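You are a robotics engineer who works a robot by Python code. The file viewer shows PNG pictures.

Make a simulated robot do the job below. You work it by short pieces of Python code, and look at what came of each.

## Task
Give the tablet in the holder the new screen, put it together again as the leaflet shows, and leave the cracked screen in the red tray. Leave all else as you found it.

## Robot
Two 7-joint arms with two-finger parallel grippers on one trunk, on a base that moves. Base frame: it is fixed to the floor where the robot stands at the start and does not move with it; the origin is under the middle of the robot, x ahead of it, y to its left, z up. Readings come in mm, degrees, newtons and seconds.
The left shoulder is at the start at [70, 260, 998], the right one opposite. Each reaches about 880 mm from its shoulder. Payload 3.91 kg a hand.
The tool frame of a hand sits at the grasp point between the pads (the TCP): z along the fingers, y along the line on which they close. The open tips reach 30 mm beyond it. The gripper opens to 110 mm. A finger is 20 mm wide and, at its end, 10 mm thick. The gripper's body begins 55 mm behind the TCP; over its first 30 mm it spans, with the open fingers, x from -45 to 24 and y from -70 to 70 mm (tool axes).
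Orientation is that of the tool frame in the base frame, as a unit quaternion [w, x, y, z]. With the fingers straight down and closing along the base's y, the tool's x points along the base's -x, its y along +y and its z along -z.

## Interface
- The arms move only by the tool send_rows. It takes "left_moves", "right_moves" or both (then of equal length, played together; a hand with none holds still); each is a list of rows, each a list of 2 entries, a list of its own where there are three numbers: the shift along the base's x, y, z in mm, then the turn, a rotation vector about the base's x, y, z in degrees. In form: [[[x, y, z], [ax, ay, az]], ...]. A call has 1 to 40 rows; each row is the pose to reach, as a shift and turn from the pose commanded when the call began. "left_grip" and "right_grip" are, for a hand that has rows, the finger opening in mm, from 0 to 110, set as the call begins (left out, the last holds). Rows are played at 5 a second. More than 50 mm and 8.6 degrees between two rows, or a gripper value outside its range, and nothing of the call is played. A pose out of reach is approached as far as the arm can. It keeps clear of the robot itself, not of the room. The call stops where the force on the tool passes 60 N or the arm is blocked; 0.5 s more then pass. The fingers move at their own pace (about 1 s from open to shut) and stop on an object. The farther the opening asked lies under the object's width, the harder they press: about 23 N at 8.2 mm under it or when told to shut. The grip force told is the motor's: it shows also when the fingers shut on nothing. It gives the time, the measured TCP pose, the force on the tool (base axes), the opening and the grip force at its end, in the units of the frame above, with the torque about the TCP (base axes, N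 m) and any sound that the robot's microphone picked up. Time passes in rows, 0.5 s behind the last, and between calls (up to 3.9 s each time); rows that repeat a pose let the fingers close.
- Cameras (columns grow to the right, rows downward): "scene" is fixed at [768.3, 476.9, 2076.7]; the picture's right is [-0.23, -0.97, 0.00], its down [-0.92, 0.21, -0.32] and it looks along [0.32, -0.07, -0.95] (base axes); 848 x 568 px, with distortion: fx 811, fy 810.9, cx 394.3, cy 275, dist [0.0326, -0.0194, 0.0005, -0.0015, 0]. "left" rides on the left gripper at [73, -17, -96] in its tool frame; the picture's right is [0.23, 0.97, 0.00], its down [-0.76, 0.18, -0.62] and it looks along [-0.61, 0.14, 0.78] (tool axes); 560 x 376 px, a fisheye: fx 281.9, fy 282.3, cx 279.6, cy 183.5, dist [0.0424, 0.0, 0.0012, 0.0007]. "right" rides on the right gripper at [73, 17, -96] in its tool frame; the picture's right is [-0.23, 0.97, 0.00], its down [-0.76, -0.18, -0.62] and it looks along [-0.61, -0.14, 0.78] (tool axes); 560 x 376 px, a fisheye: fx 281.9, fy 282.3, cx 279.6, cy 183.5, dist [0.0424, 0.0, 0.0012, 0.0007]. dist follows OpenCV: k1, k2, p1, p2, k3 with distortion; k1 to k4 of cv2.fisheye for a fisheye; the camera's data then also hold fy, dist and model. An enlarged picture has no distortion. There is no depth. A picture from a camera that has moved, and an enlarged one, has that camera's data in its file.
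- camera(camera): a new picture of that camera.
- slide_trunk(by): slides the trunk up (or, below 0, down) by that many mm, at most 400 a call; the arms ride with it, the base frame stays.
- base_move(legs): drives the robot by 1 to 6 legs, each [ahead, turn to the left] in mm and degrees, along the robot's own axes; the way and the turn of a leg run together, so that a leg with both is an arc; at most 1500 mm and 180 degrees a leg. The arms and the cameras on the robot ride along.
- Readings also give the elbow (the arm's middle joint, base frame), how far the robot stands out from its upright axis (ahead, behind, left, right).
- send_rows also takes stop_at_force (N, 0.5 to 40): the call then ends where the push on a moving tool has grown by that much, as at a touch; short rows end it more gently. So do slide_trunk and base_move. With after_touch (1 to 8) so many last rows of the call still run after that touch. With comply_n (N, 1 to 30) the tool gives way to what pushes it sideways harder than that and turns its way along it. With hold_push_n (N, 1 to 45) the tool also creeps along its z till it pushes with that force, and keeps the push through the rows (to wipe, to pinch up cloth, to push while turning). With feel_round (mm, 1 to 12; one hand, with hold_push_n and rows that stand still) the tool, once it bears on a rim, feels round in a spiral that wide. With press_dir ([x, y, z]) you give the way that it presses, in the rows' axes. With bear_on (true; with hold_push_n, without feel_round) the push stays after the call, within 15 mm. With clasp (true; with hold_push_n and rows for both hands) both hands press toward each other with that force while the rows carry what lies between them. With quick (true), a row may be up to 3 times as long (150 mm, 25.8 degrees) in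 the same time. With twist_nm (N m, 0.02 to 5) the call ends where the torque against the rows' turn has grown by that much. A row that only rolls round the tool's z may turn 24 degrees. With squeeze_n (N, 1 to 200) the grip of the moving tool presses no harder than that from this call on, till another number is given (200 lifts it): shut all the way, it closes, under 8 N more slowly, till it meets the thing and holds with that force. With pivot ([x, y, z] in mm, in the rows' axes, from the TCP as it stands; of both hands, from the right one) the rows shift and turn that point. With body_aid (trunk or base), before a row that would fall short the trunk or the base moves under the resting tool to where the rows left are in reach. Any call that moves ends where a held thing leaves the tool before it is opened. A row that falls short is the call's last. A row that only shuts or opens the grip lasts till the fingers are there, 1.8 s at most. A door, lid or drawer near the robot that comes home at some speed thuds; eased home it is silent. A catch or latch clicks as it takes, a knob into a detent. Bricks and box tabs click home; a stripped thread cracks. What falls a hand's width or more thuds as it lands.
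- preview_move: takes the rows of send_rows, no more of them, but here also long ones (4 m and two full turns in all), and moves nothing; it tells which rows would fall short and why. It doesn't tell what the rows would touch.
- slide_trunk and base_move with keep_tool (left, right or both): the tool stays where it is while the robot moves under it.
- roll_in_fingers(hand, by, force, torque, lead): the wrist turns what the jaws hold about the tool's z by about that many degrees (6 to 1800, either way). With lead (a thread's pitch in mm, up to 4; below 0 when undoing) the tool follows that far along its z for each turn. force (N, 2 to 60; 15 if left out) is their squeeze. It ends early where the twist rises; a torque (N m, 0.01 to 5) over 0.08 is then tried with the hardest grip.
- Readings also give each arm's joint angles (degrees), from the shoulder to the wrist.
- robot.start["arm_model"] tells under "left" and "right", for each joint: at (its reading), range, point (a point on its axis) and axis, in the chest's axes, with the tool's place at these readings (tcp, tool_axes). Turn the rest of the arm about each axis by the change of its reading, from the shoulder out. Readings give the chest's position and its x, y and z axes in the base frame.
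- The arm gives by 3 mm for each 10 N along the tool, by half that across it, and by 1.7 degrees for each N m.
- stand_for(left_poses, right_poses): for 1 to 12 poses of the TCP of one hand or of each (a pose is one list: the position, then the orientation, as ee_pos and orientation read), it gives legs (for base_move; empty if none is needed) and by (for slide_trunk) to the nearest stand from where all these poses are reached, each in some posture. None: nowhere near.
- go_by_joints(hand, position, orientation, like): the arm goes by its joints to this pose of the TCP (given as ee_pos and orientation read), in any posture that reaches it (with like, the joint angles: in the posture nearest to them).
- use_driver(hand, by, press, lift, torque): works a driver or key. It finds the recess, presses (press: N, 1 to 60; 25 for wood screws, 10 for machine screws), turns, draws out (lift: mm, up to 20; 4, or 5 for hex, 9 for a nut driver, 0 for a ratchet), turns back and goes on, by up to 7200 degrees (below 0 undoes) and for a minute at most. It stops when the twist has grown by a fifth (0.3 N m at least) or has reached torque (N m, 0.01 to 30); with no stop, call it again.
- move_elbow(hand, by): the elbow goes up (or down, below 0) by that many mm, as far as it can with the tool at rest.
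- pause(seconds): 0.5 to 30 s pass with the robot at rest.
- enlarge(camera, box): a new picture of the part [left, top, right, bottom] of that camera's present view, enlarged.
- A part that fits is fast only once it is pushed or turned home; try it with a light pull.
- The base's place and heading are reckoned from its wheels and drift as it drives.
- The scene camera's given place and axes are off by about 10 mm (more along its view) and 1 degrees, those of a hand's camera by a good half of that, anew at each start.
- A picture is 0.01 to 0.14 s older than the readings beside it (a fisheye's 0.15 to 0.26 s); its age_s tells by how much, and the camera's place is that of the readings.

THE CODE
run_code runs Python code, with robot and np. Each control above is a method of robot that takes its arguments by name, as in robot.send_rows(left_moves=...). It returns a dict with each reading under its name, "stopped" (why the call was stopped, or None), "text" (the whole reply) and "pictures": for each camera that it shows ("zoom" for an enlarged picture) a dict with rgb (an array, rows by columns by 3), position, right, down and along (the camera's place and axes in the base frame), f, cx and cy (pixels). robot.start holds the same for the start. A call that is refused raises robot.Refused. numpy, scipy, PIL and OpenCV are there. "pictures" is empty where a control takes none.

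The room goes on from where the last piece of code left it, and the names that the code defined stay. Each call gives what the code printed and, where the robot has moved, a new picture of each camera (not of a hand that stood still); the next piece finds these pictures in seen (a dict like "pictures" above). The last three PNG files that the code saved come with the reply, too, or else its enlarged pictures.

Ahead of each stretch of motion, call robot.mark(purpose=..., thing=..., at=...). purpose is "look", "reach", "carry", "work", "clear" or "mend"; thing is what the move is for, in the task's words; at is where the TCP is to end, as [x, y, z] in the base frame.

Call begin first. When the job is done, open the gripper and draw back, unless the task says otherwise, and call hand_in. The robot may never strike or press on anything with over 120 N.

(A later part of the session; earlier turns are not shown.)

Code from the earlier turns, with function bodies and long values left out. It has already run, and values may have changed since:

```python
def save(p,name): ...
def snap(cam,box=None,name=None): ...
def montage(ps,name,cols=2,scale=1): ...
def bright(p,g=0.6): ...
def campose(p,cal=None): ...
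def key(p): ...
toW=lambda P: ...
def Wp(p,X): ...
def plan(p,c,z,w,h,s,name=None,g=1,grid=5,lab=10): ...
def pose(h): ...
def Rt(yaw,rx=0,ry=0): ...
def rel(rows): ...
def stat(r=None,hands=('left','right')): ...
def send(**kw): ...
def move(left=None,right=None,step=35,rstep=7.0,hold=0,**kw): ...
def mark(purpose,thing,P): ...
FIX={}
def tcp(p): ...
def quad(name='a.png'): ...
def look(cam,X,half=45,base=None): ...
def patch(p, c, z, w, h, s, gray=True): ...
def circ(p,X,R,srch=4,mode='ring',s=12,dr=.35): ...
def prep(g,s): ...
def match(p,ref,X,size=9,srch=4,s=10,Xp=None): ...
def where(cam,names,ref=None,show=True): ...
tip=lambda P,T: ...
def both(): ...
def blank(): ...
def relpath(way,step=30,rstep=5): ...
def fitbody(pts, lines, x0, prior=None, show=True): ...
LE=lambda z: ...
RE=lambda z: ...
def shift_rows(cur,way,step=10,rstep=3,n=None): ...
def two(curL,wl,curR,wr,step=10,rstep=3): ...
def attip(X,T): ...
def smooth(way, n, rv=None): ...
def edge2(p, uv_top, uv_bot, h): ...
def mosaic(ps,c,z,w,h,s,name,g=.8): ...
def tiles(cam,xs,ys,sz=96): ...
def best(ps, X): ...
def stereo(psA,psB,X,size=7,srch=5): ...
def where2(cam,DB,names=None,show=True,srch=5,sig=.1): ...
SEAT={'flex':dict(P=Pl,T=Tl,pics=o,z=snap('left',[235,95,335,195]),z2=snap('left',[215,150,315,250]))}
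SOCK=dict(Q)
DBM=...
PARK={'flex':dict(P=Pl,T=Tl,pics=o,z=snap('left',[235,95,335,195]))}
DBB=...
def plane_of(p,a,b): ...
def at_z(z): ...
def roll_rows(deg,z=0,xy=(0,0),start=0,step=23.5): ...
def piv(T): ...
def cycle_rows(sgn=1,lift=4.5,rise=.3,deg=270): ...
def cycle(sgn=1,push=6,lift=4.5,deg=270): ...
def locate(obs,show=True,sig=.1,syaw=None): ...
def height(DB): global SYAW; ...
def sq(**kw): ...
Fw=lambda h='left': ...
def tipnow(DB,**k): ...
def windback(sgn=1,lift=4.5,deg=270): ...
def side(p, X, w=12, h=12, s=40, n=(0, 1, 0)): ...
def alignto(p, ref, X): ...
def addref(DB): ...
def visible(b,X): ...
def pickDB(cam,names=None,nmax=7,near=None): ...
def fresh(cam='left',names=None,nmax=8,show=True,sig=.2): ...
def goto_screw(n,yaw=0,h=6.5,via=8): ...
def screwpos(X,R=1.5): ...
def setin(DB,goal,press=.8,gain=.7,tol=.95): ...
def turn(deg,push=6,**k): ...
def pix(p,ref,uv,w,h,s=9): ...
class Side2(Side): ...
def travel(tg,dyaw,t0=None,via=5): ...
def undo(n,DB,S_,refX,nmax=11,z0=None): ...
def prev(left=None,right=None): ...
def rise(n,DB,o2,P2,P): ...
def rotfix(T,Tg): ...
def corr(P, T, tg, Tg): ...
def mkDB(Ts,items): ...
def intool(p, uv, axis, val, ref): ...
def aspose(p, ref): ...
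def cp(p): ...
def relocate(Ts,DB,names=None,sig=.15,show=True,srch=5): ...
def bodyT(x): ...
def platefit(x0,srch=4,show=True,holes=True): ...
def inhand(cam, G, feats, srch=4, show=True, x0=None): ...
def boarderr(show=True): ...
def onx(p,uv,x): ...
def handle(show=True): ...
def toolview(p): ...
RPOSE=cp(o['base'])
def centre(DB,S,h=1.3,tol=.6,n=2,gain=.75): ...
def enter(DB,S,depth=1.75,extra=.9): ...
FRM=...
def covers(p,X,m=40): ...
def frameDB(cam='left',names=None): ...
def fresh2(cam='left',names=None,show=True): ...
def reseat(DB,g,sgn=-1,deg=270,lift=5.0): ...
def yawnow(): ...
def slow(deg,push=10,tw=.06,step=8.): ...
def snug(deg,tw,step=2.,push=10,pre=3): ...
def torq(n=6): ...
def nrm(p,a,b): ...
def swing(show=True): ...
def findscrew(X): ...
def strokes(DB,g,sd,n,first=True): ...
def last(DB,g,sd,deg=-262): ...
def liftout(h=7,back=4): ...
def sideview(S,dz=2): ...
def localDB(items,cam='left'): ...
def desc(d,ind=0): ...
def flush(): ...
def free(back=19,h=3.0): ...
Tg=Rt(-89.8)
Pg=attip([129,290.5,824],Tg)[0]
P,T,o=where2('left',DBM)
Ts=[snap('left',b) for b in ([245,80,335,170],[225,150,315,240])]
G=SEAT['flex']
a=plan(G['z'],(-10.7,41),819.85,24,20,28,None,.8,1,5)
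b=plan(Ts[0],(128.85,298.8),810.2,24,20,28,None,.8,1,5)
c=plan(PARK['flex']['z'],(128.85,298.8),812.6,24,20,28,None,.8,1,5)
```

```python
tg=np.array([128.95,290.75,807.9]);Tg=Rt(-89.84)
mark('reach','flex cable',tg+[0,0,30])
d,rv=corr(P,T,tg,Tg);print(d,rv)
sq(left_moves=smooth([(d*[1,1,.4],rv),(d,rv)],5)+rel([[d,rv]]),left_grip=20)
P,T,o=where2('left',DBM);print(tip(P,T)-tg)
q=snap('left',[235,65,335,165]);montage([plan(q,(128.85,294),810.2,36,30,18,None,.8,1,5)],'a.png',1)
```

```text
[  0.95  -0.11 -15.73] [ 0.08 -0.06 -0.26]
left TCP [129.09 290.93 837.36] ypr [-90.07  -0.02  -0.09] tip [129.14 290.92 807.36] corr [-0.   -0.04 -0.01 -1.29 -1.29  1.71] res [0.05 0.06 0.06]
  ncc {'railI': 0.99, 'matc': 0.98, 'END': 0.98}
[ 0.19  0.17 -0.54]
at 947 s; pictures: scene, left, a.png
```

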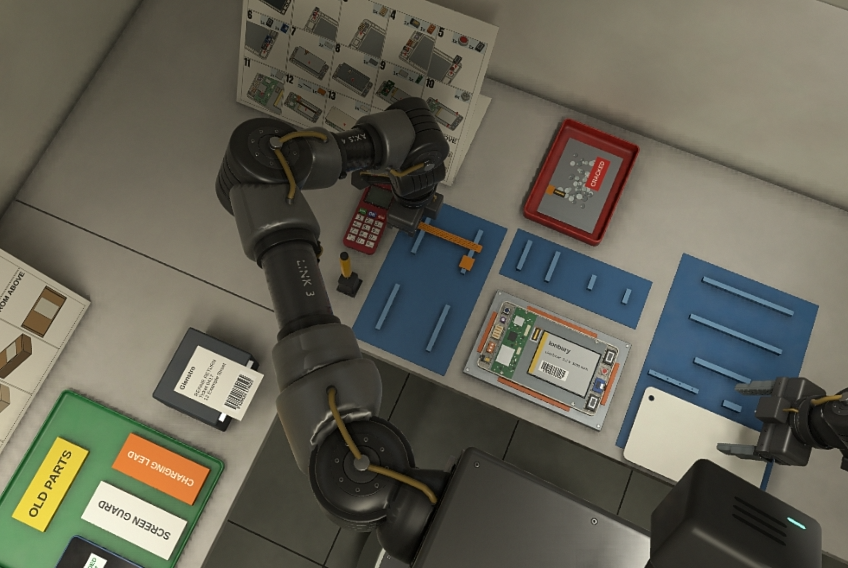

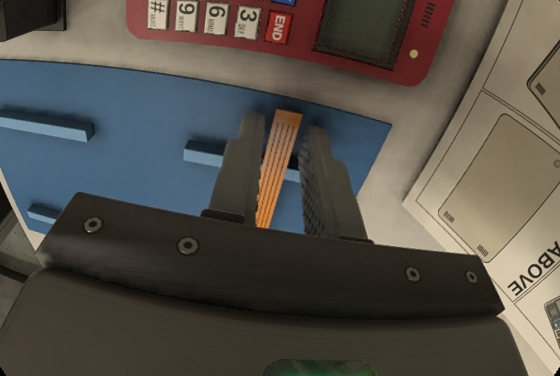

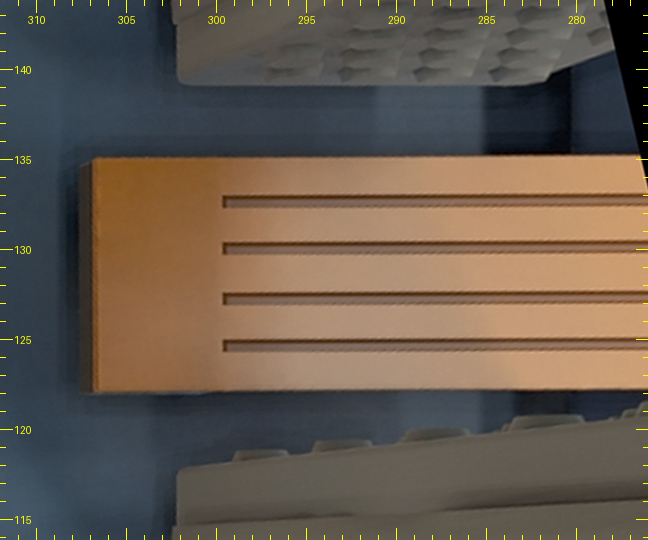

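```python
sq(left_moves=rel([[[-.15,-.1,.8]]]*7),left_grip=0,squeeze_n=12)
stat(hands=('left',))
P,T,o=where2('left',DBM)
def flexoff():
    # groove start of the cable in the hand, against the first grip
    G=SEAT['flex']['z'];q=aspose(snap('left',[235,65,335,165]),G);X=np.array([-10.83,45.2,819.85])
    u,c,Y=match(q,G,X,(10,11),2.5)
    X2=np.array([-10.8,15,819.85]);q2=aspose(snap('left',[225,140,325,240]),G)
    print('cable end in hand',(Y-X)[:2],round(c,2))
    return Y-X,q,q2
off,q,q2=flexoff()
montage([plan(SEAT['flex']['z'],(-10.7,33),819.85,40,20,16,None,.8,1,5),plan(q,(-10.7,33),819.85,40,20,16,None,.8,1,5),plan(SEAT['flex']['z2'],(-10.7,-20),819.85,80,30,8,None,.8,1,10),plan(q2,(-10.7,-20),819.85,80,30,8,None,.8,1,10)],'a.png',2)
```

```text
left P [128.51 289.39 837.2 ] ypr [-90.01  -0.1    0.05] F [ 0.7  -0.11 -0.2 ] M [ 0.01 -0.02  0.01] w 12.3 gf 11.3 q [85, 49, -112, 90, -64, -3, 43]
left TCP [128.83 291.05 836.78] ypr [-90.13  -0.1   -0.01] tip [128.84 291.   806.78] corr [ 0.02 -0.07  0.03 -1.78  0.26  0.45] res [0.08 0.09 0.15]
  ncc {'railI': 0.98, 'matc': 0.98, 'END': 0.97}
cable end in hand [ 0.09 -0.86] 0.78
at 949 s; pictures: scene, left, a.png
```

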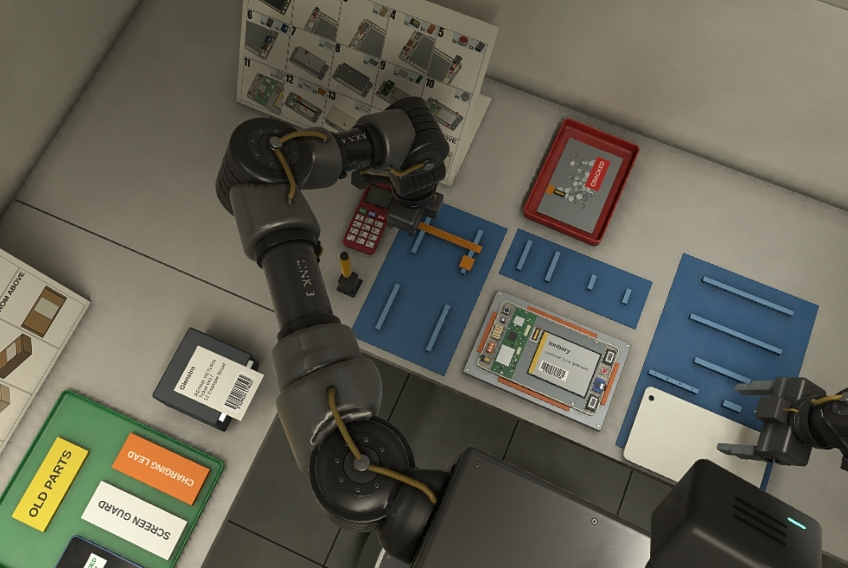

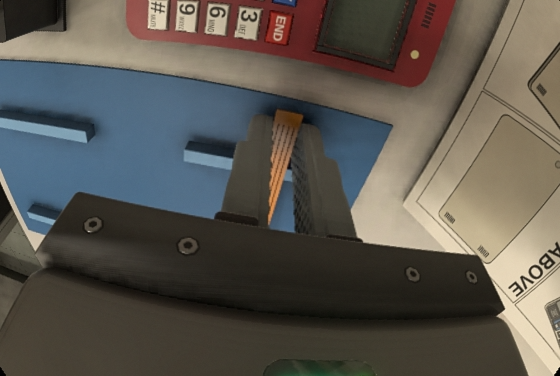

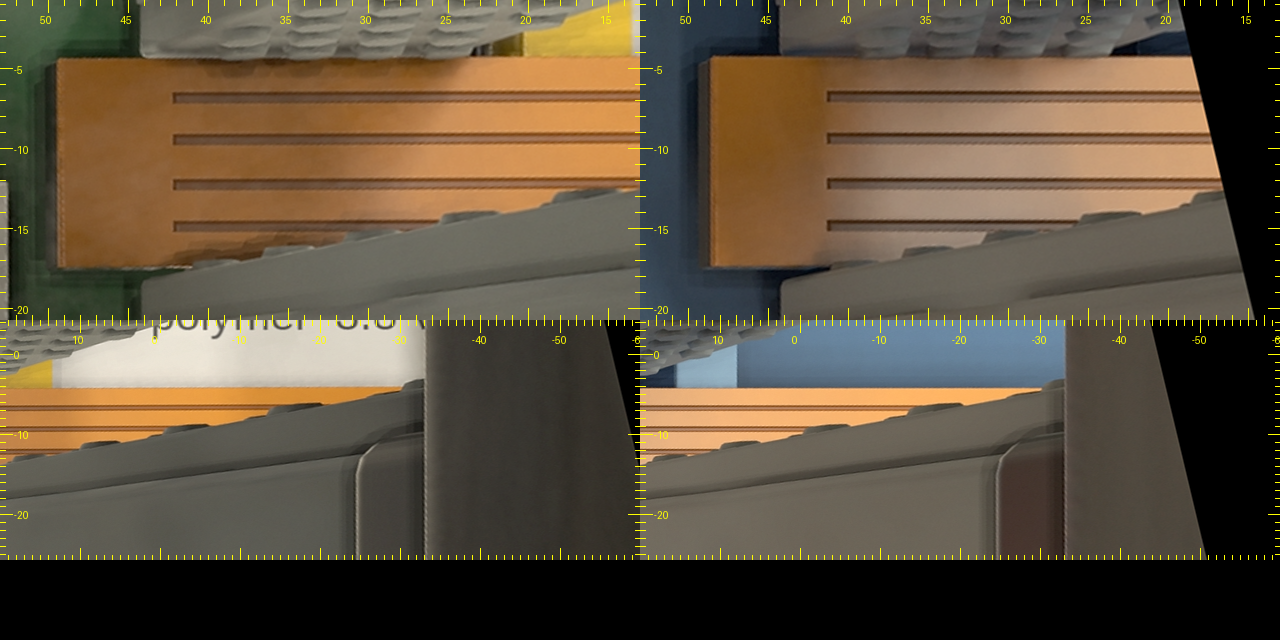

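```python
Tg=Rt(-89.8);tg=np.array([-10.7,33.6,824.5]);Pg=attip(tg,Tg)[0]
mark('carry','flex cable',Pg-[0,0,7])
P,T=pose('left')
move(left=[(P+[0,0,10],T,6),(P+[-8,-15,28],Tg,18),(Pg+[10,18,12],Tg),(Pg,Tg,10)],step=30,hold=2)
P,T,D_=fresh2();off,q,q2=flexoff()
a=plan(SOCK['l'],(-10.7,46),818.0,20,20,24,None,.8,1,5)
b=plan(snap('left',[245,60,325,140]),(-10.7,46),818.0,20,20,24,None,.8,1,5)
c=plan(SOCK['r2'],(-10.7,-88),818.0,24,24,20,None,.8,1,5)
FIX[key(snap('right'))]=(np.eye(3),RPOSE['position']-toW(campose(snap('right'))[1]))
pr=look('right',np.array([-10.7,-88,820]),20)
montage([a,b,c,plan(pr,(-10.7,-88),818.0,24,24,20,None,.8,1,5)],'a.png',2);save(pr,'b.png')
```

```text
t 952.8 stopped: None ["left joints allow a turn about the tool's z of: [280.0, -70.0]"]
left P [ -9.45  33.49 857.2 ] ypr [-89.6    0.46   0.15] F [ 0.76 -0.19  0.6 ] M [0.02 0.   0.02] w 12.3 gf 11.7 q [86, 18, -115, 122, -69, -16, 104]
left TCP [-10.94  33.2  856.28] ypr [-89.29   0.24   0.02] tip [-10.95  33.33 826.28] corr [-0.    0.04  0.35 -2.48  0.02  1.8 ] res [0.4  0.44 0.61 0.28 0.18]
  ncc {'purple': 0.98, 'cam': 0.97, 'sim': 0.97, 'dots': 0.94, 'yellow': 0.91}
cable end in hand [ 0.07 -0.89] 0.86
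at 953 s; pictures: scene, left, a.png, b.png
```

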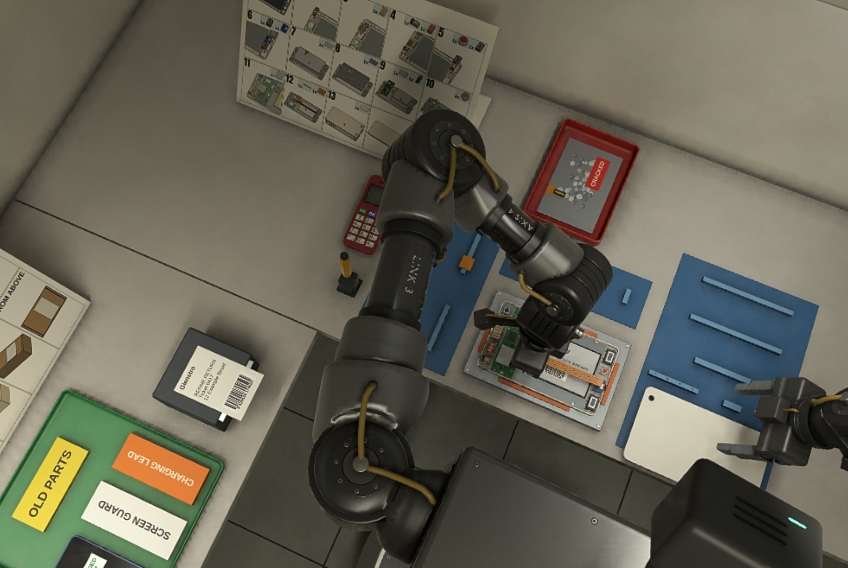

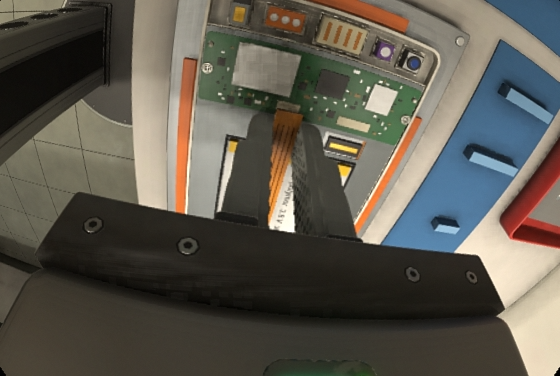

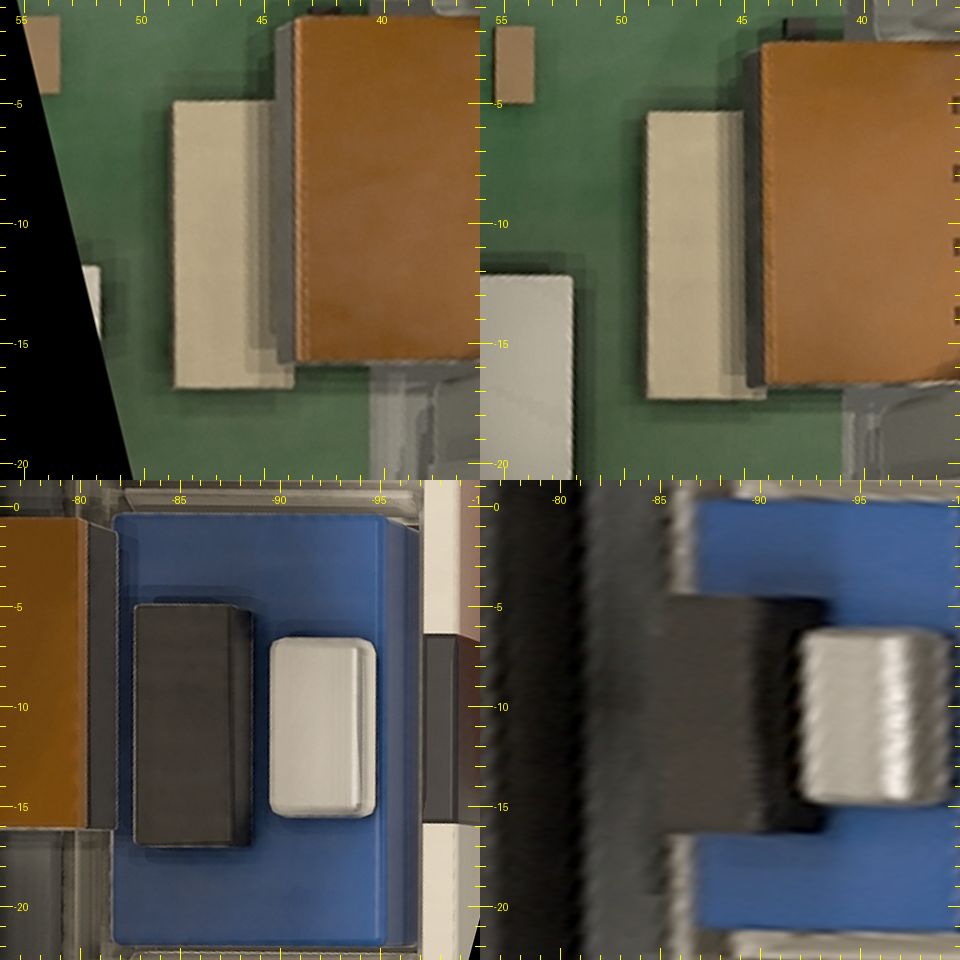

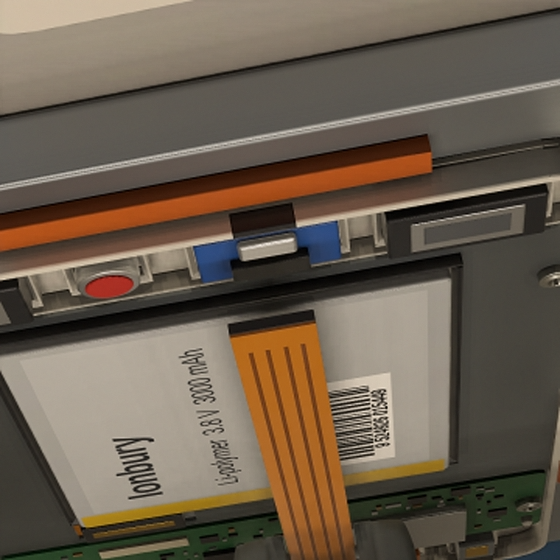

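```python
GP=SEAT['flex']['pics']
DBG={n:(GP[n],np.array(FRM[n][0],float),FRM[n][1]) for n in ('dots','sim','purple','cam')}
P,T,o=where2('left',DBG,sig=.15)
pz=snap('left',[245,60,325,140])
u,c,Y=match(pz,SOCK['l'],np.array([-10.9,48.3,818.]),(4,16),2);print('board socket moved',Y-[-10.9,48.3,818.],c)
for X in ([-30,53,818.2],[8,64,817.4]):
    X=np.array(X);p=look('left',X,45)
    for n in GP:
        if n!='base' and (np.abs(Wp(GP[n],X)[0]-280)<220).all():
            u,c,Y=match(p,GP[n],X,9,2);print(n,X,(Y-X)[:2],round(c,2))
# far end, from the right camera
FIX[key(snap('right'))]=(np.eye(3),RPOSE['position']-toW(campose(snap('right'))[1]))
pr=look('right',np.array([-10.7,-88,823]),16)
montage([side(pr,np.array([-10.7,-88,823.]),24,20,24)],'a.png',1)
print(cp(pr)['position'])
```

```text
left TCP [-11.07  33.36 856.  ] ypr [-89.43   0.25   0.  ] tip [-11.07  33.49 826.  ] corr [-0.    0.02  0.21 -2.47  0.23  1.51] res [0.46 0.3  0.32 0.39]
  ncc {'dots': 0.94, 'sim': 0.95, 'purple': 0.99, 'cam': 0.98}
board socket moved [-0.57  0.56  0.  ] 0.9702874422073364
[ -15.34 -383.69  950.13]
at 953 s; pictures: a.png
```

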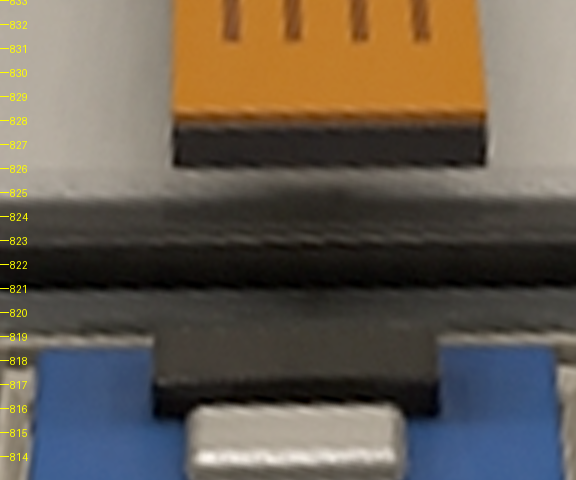

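```python
tg=np.array([-11.05,33.9,819.8]);Tg=Rt(-90.09,.2)
d,rv=corr(P,T,tg,Tg);print(d,rv)
sq(left_moves=smooth([(d*[1,1,.5],rv),(d,rv)],4)+rel([[d,rv]]))
def flexview():
    P,T,o=where2('left',DBG,sig=.15)
    FIX[key(snap('right'))]=(np.eye(3),RPOSE['position']-toW(campose(snap('right'))[1]))
    pr=look('right',np.array([-10.7,-88,820]),16)
    montage([side(pr,np.array([-10.7,-88,820.]),24,20,24),plan(snap('left',[245,70,325,150]),(-10.7,46),819.85,20,20,24,None,.8,1,5)],'a.png',2);return P,T
P,T=flexview();print(Fw())
```

```text
[ 0.02  0.43 -6.2 ] [-0.05 -0.   -0.66]
left TCP [ -9.72  33.82 849.53] ypr [-89.95   0.41   0.13] tip [ -9.78  34.04 819.53] corr [ 0.    0.02  0.22 -1.32  0.5   0.69] res [0.48 0.29 0.33 0.41]
  ncc {'dots': 0.94, 'sim': 0.95, 'purple': 0.98, 'cam': 0.99}
[0.96 0.21 0.  ]
at 954 s; pictures: scene, left, a.png
```

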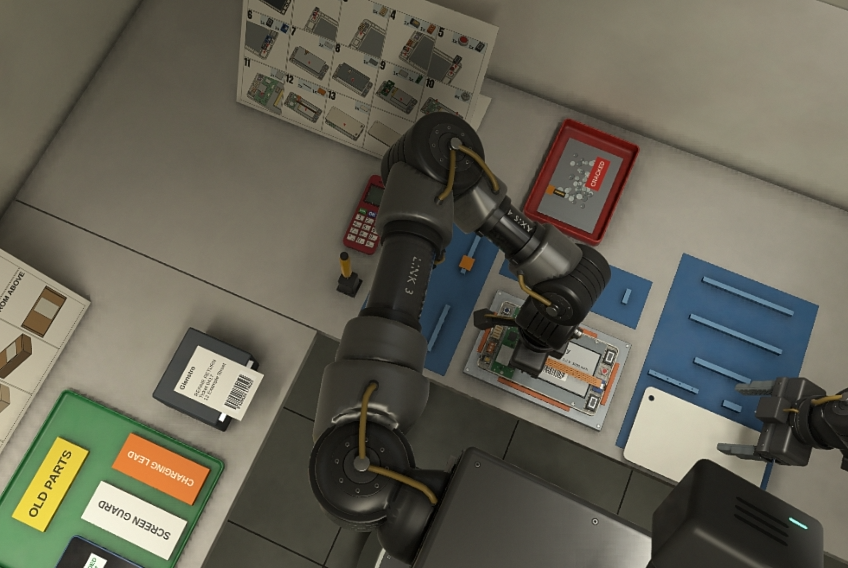

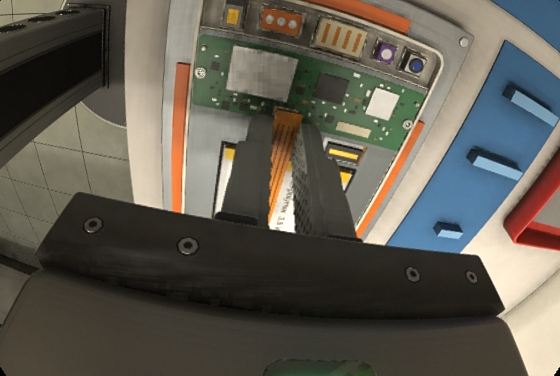

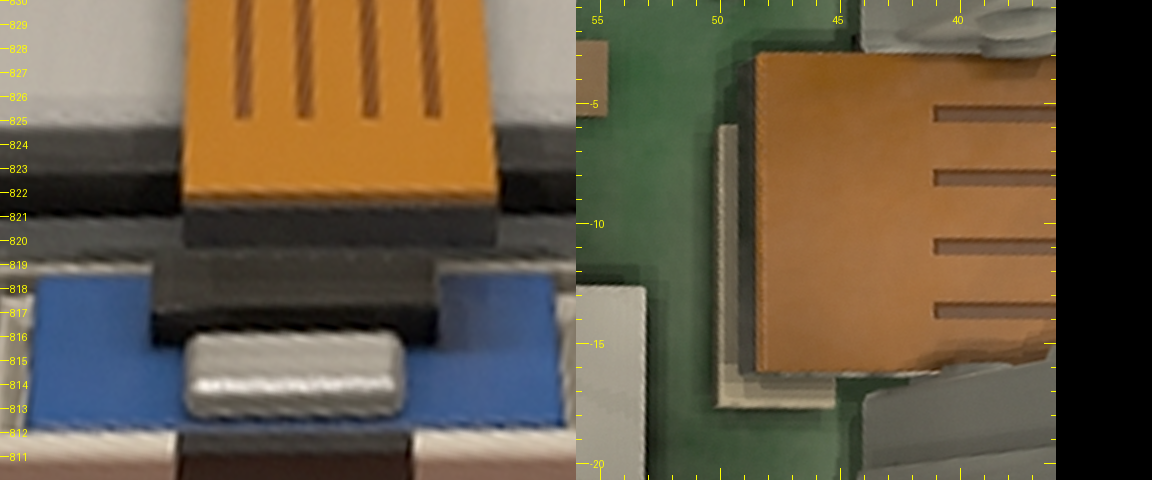

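```python
tg=np.array([-11.05,33.9,818.3]);Tg=Rt(-90.23,.1)
d,rv=corr(P,T,tg,Tg);d[:2]*=.85;print(d,rv)
sq(left_moves=rel([[d*[.7,.7,.3],rv],[d,rv],[d,rv]]))
P,T=flexview();print(Fw())
```

```text
[-1.13  0.03 -1.23] [-0.31 -0.13 -0.28]
left TCP [-10.61  33.94 848.58] ypr [-90.4   -0.13  -0.03] tip [-10.59  33.87 818.58] corr [ 0.    0.02  0.19 -1.85  0.72  1.41] res [0.42 0.31 0.33 0.35]
  ncc {'dots': 0.95, 'sim': 0.95, 'purple': 0.98, 'cam': 0.98}
[0.1 0.2 0.2]
at 955 s; pictures: scene, a.png
```

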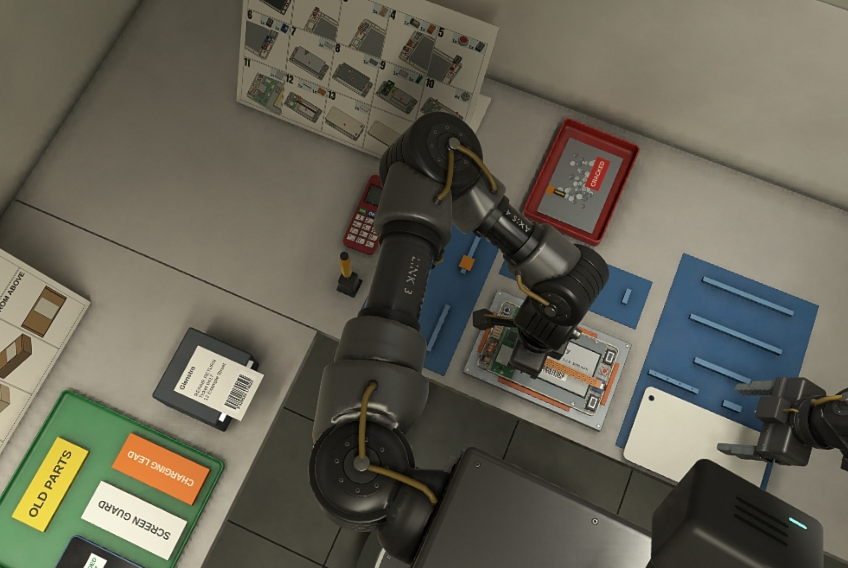

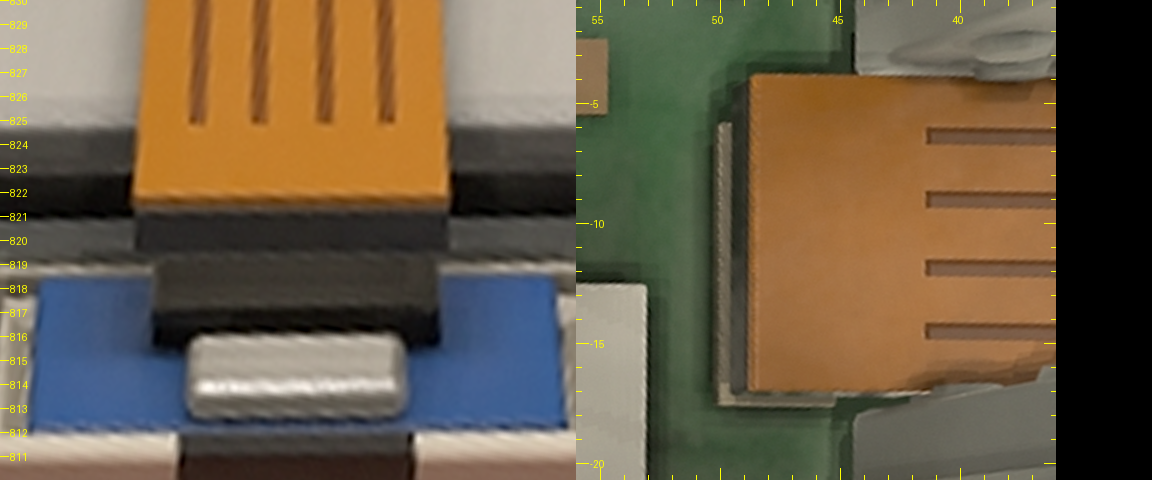

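```python
d=np.array([-.35,.05,-1.0]);rv=np.array([.15,0,.18])
sq(left_moves=rel([[d*[.7,.7,.5],rv],[d,rv],[d,rv]]))
P,T=flexview();print(Fw())
```

```text
left TCP [-11.53  34.26 847.43] ypr [-90.38  -0.13  -0.08] tip [-11.48  34.19 817.43] corr [ 0.    0.02  0.16 -1.1   0.49  1.13] res [0.37 0.27 0.29 0.31]
  ncc {'dots': 0.95, 'sim': 0.95, 'purple': 0.98, 'cam': 0.98}
[-0.22  0.46  0.  ]
at 956 s; pictures: scene, a.png
```

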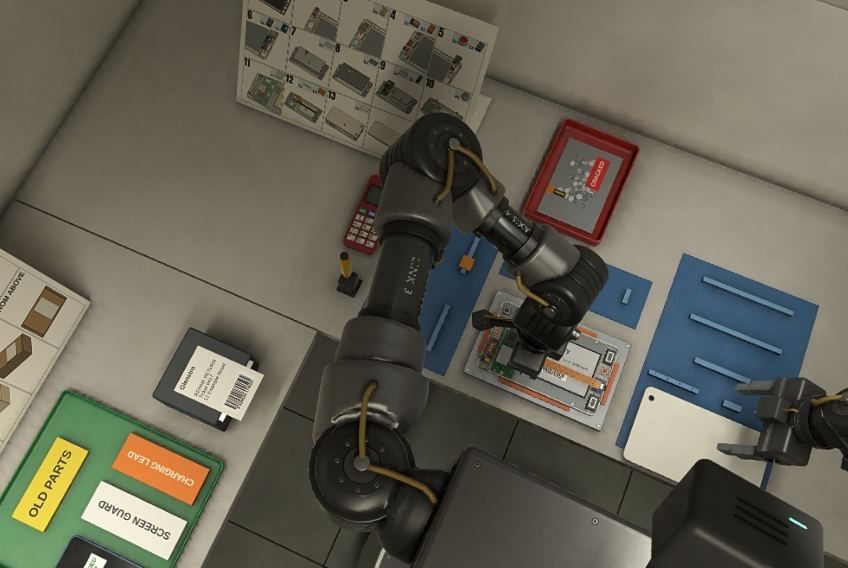

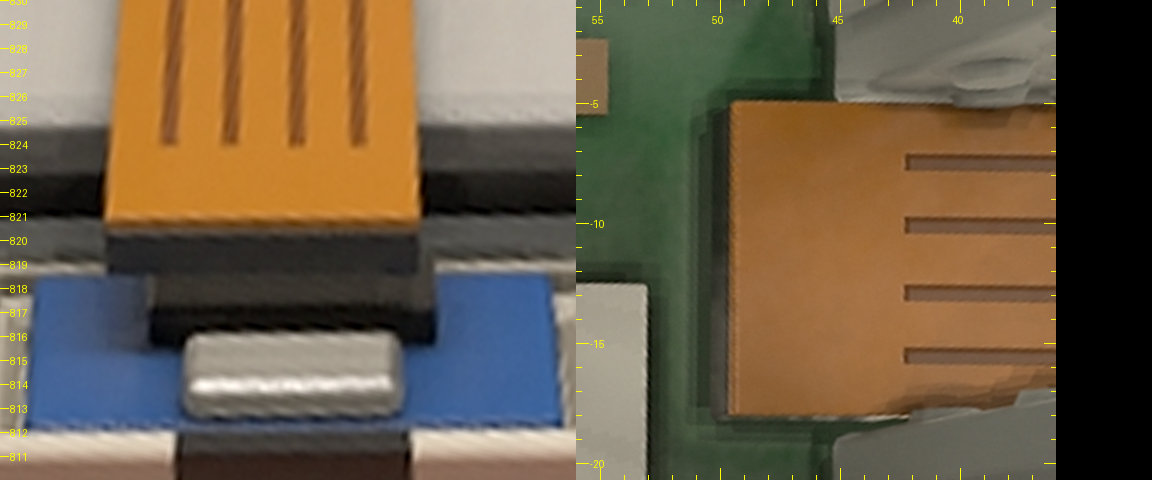

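```python
d=np.array([.1,-.1,.15]);rv=np.array([0,0,.45])
sq(left_moves=rel([[d,rv*.6],[d,rv],[d,rv]]))
P,T=flexview();print(Fw())
```

```text
left TCP [-11.42  34.06 847.19] ypr [-89.95  -0.12  -0.06] tip [-11.39  33.99 817.19] corr [-0.    0.02  0.17 -1.51 -0.36  1.02] res [0.41 0.29 0.33 0.31]
  ncc {'dots': 0.95, 'sim': 0.93, 'purple': 0.98, 'cam': 0.96}
[-1.47  0.65  0.7 ]
at 957 s; pictures: scene, a.png
```

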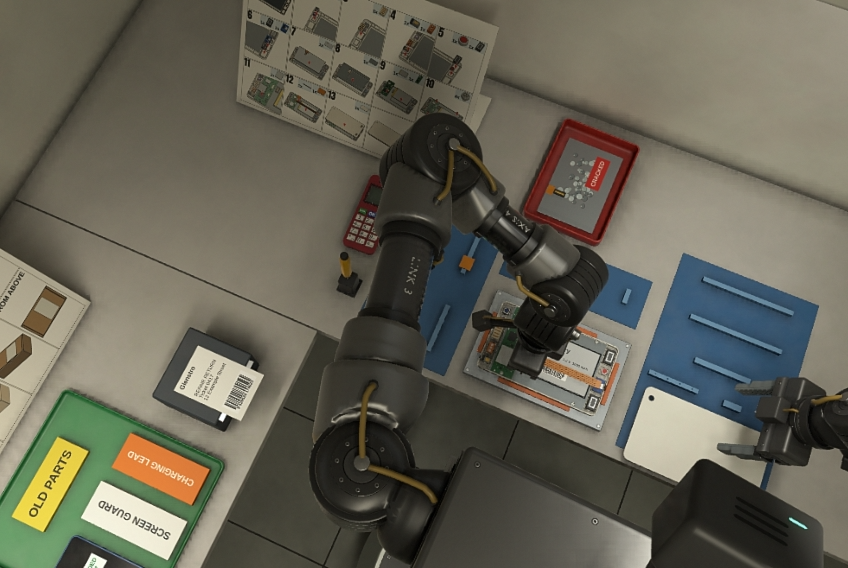

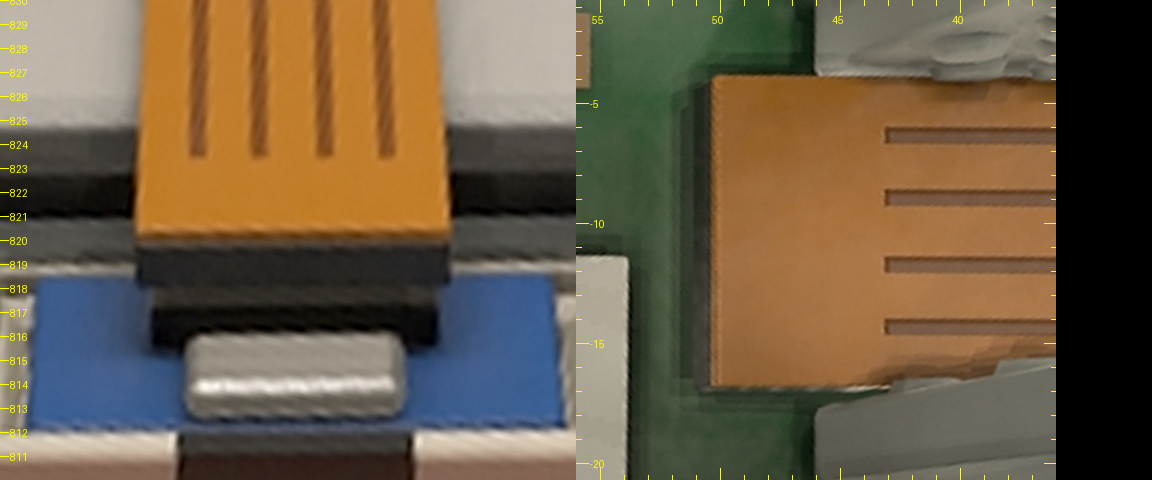

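```python
mark('clear','flex cable',[-11.3,34,856])
sq(left_moves=rel([[[0,0,0]]]*2+[[[0,0,.6]],[[0,0,2.5]],[[0,0,5.5]],[[0,0,8]],[[0,0,8.5]]]),left_grip=18)
def flexview():
    FIX[key(snap('right'))]=(np.eye(3),RPOSE['position']-toW(campose(snap('right'))[1]))
    pr=look('right',np.array([-10.7,-88,820]),16);a=side(pr,np.array([-10.7,-88,820.]),24,20,24)
    P,T,o=where2('left',DBG,sig=.15)
    pz=look('left',np.array([-10.7,44,819.85]),40)
    X=np.array([-10.83,45.2,819.85]);u,c,Y=match(pz,SEAT['flex']['z'],X,(10,11),2.5);print('cable end vs first seat',(Y-X)[:2],round(c,2))
    montage([a,plan(pz,(-10.7,46),819.85,20,20,24,None,.8,1,5)],'a.png',2);return P,T
P,T=flexview()
```

```text
left TCP [-11.84  34.42 854.93] ypr [-89.86  -0.15  -0.02] tip [-11.83  34.34 824.93] corr [-0.01  0.03  0.13 -1.1  -1.69 -0.67] res [0.32 0.29 0.27 0.29]
  ncc {'dots': 0.95, 'sim': 0.96, 'purple': 0.98, 'cam': 0.98}
cable end vs first seat [-0.42  0.29] 0.94
at 959 s; pictures: scene, left, a.png
```

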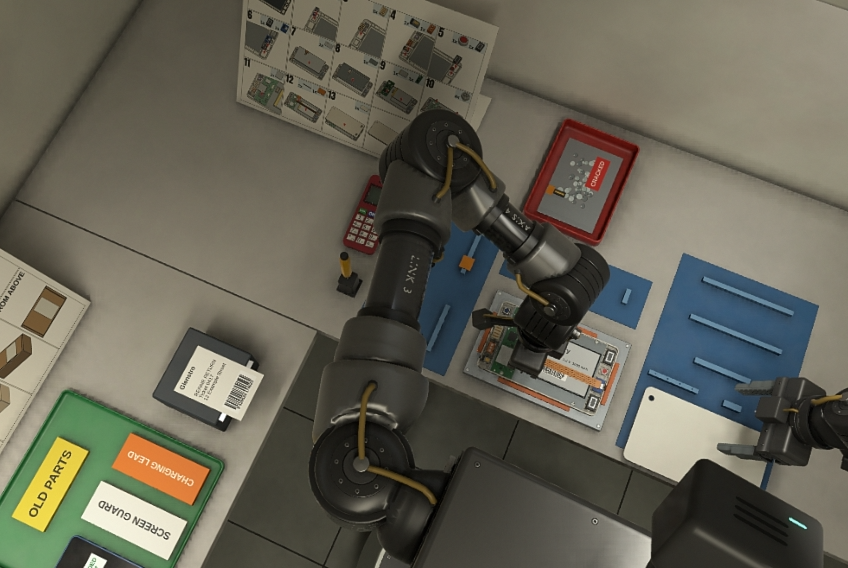

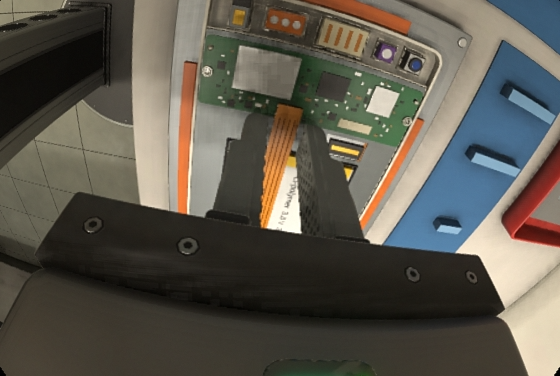

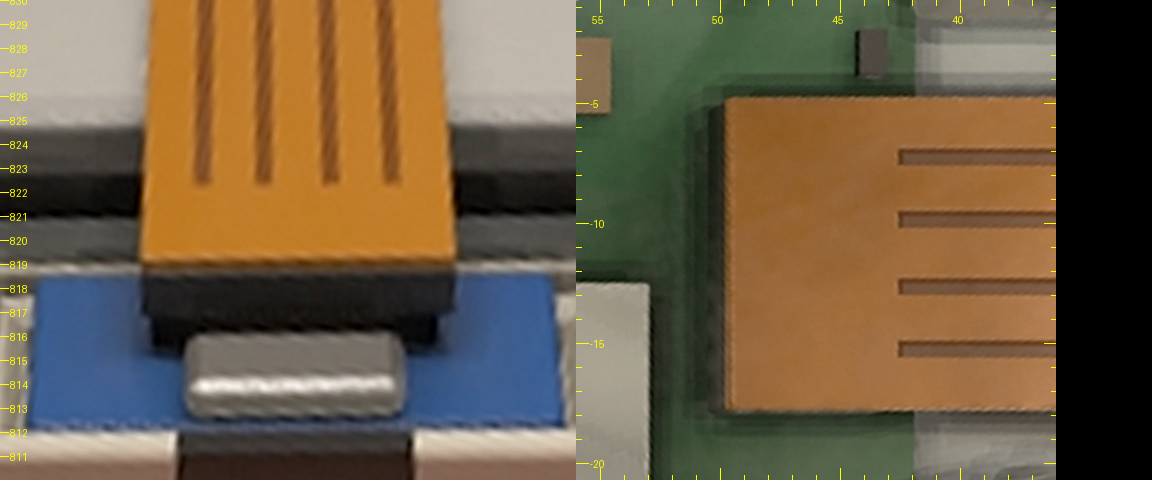

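```python
mark('work','flex cable',[-11.3,43,851])
rows=[[[.2,3,0]],[[.5,7,0]],[[.5,8.5,-.5]]]+[[[.5,8.5,-z]] for z in (2,3.2,4.2,5.2,6.2,7.2,8.2,9.2,10)]
r=send(left_moves=rel(rows),left_grip=0,stop_at_force=16)
P,T,o=where2('left',DBG,sig=.15)
FIX[key(snap('right'))]=(np.eye(3),RPOSE['position']-toW(campose(snap('right'))[1]))
montage([side(look('right',np.array([-10.7,-88,820]),16),np.array([-10.7,-88,820.]),24,20,24)],'a.png',1)
```

```text
t 961.7 stopped: None ["left joints allow a turn about the tool's z of: [270.0, -70.0]", 'heard: snap']
left P [-11.6   41.97 851.6 ] ypr [-90.11   0.05  -0.41] F [-0.9   2.57 13.9 ] M [-0.01  0.02 -0.02] w 0.0 gf 0.4 q [85, 20, -116, 122, -69, -18, 102]
left TCP [-11.55  42.42 850.29] ypr [-90.04  -0.08  -0.42] tip [-11.33  42.38 820.29] corr [-0.01  0.03  0.16 -1.98 -1.5   0.57] res [0.42 0.3  0.33 0.33]
  ncc {'dots': 0.95, 'sim': 0.94, 'purple': 0.98, 'cam': 0.96}
at 962 s; pictures: scene, left, a.png
```

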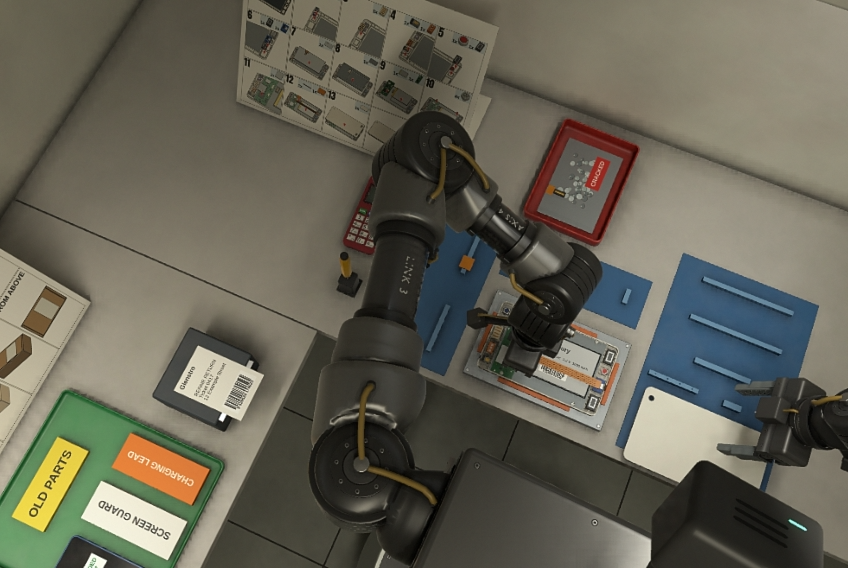

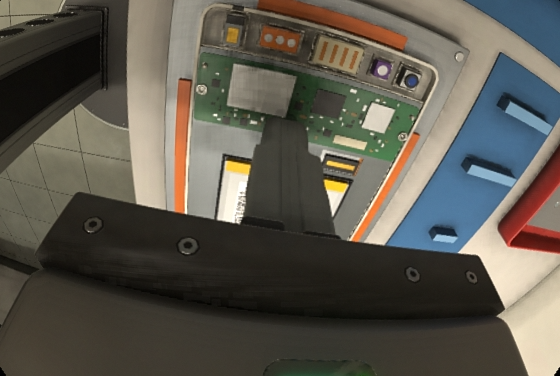

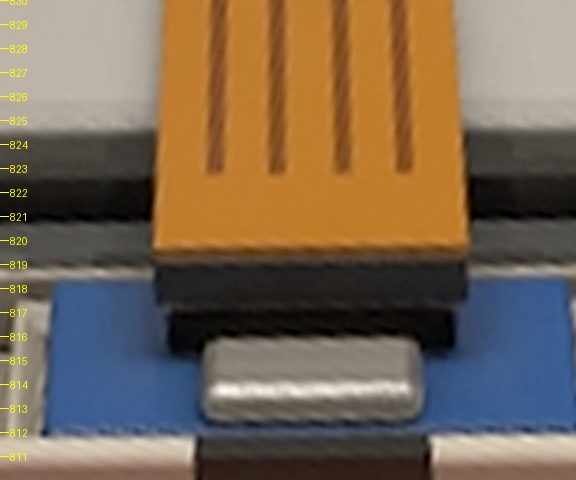

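```python
mark('work','flex cable',[-11,-81,851])
Pn,Tn=P,T
# commanded pose lies about 4.2 mm under the actual one
up_=4.2+8
d=np.array([-11.0,-80.5,0])-tip(P,T)*[1,1,0]
rows=smooth([([0,0,up_],[0,0,0],3),(d+[0,0,up_],[0,0,0]),(d+[0,0,up_-3],[0,0,0],3)],12)
send(left_moves=rows+[rows[-1]])
P,T,D_=fresh2()
FIX[key(snap('right'))]=(np.eye(3),RPOSE['position']-toW(campose(snap('right'))[1]))
montage([side(look('right',np.array([-10.7,-88,822]),16),np.array([-10.7,-88,822.]),30,24,20)],'a.png',1)
```

```text
t 964.6 stopped: None ["left joints allow a turn about the tool's z of: [290.0, -60.0]"]
left P [ -9.17 -80.98 856.5 ] ypr [-90.11   0.15  -0.21] F [ 0.44  0.08 -0.3 ] M [0.02 0.03 0.02] w 0.0 gf 0.0 q [85, 1, -112, 109, -71, -12, 109]
left TCP [ -8.68 -81.46 855.4 ] ypr [-90.06   0.02  -0.35] tip [ -8.49 -81.45 825.4 ] corr [-0.01  0.03  0.05 -0.75 -0.61  1.92] res [0.14 0.16]
  ncc {'spkF': 0.95, 'spkN': 0.92}
at 965 s; pictures: scene, left, a.png
```

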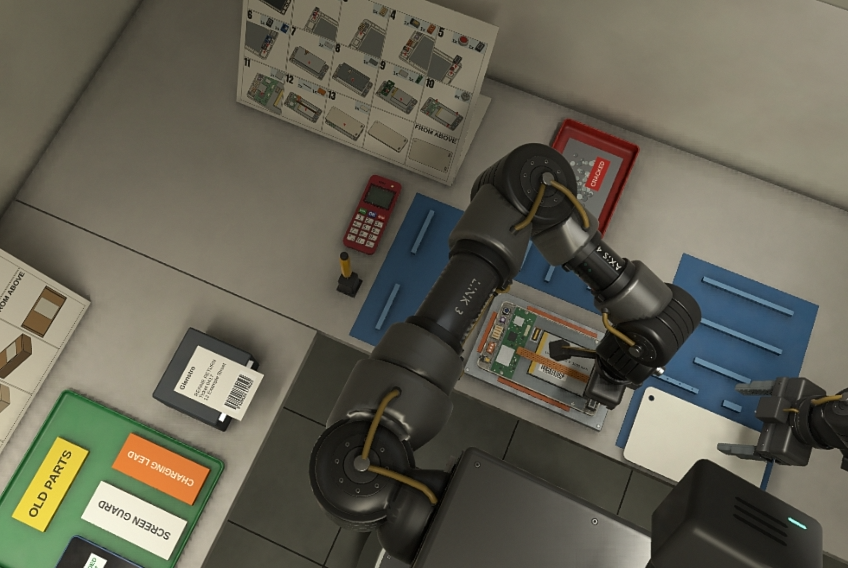

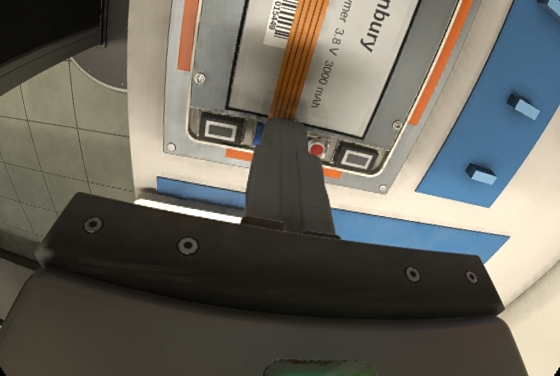

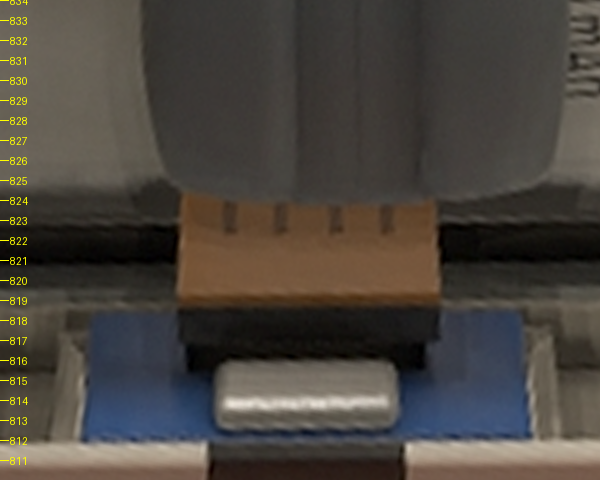

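```python
rows=[[[-1.5,.5,-1]],[[-2.3,1,-2.5]]]+[[[-2.3,1,-z]] for z in (3.8,4.8,5.8,6.8,7.8,8.8,9.6)]
r=send(left_moves=rel(rows),stop_at_force=13)
FIX[key(snap('right'))]=(np.eye(3),RPOSE['position']-toW(campose(snap('right'))[1]))
montage([side(look('right',np.array([-10.7,-88,822]),16),np.array([-10.7,-88,822.]),30,24,20)],'a.png',1)
print({k:v[1] for k,v in DBB.items()})
montage([bright(SEAT['bridge']['z'],.8),bright(SOCK['bridge']['l'],.8),bright(SOCK['bridge']['r1'],.8),bright(PARK['bridge']['z'],.8),bright(PARK['bridge']['after'],.8)],'b.png',3)
```

```text
t 967.1 stopped: stopped in row 9 (left hand): the force on the tool changed by as much as was asked; the commanded pose now lies on the row's line, as far along as the tool got ["left joints allow a turn about the tool's z of: [290.0, -60.0]", "stopped in row 9 (left hand): the force on the tool changed by as much as was asked; the commanded pose now lies on the row's line, as far along as the tool got"]
left P [-12.15 -80.31 851.6 ] ypr [-90.11   0.1   -0.31] F [ 0.81 -1.27  1.4 ] M [ 0.   -0.04  0.03] w 0.0 gf 0.4 q [85, 1, -112, 110, -71, -13, 110]
{'bFL': array([ 70.09, 109.54, 810.42]), 'mNL': array([105.09, 124.44, 799.68]), 'railI': array([ 79. , 270. , 809.7]), 'railE': array([162.5, 179.8, 809.7])}
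at 967 s; pictures: scene, left, a.png, b.png
```

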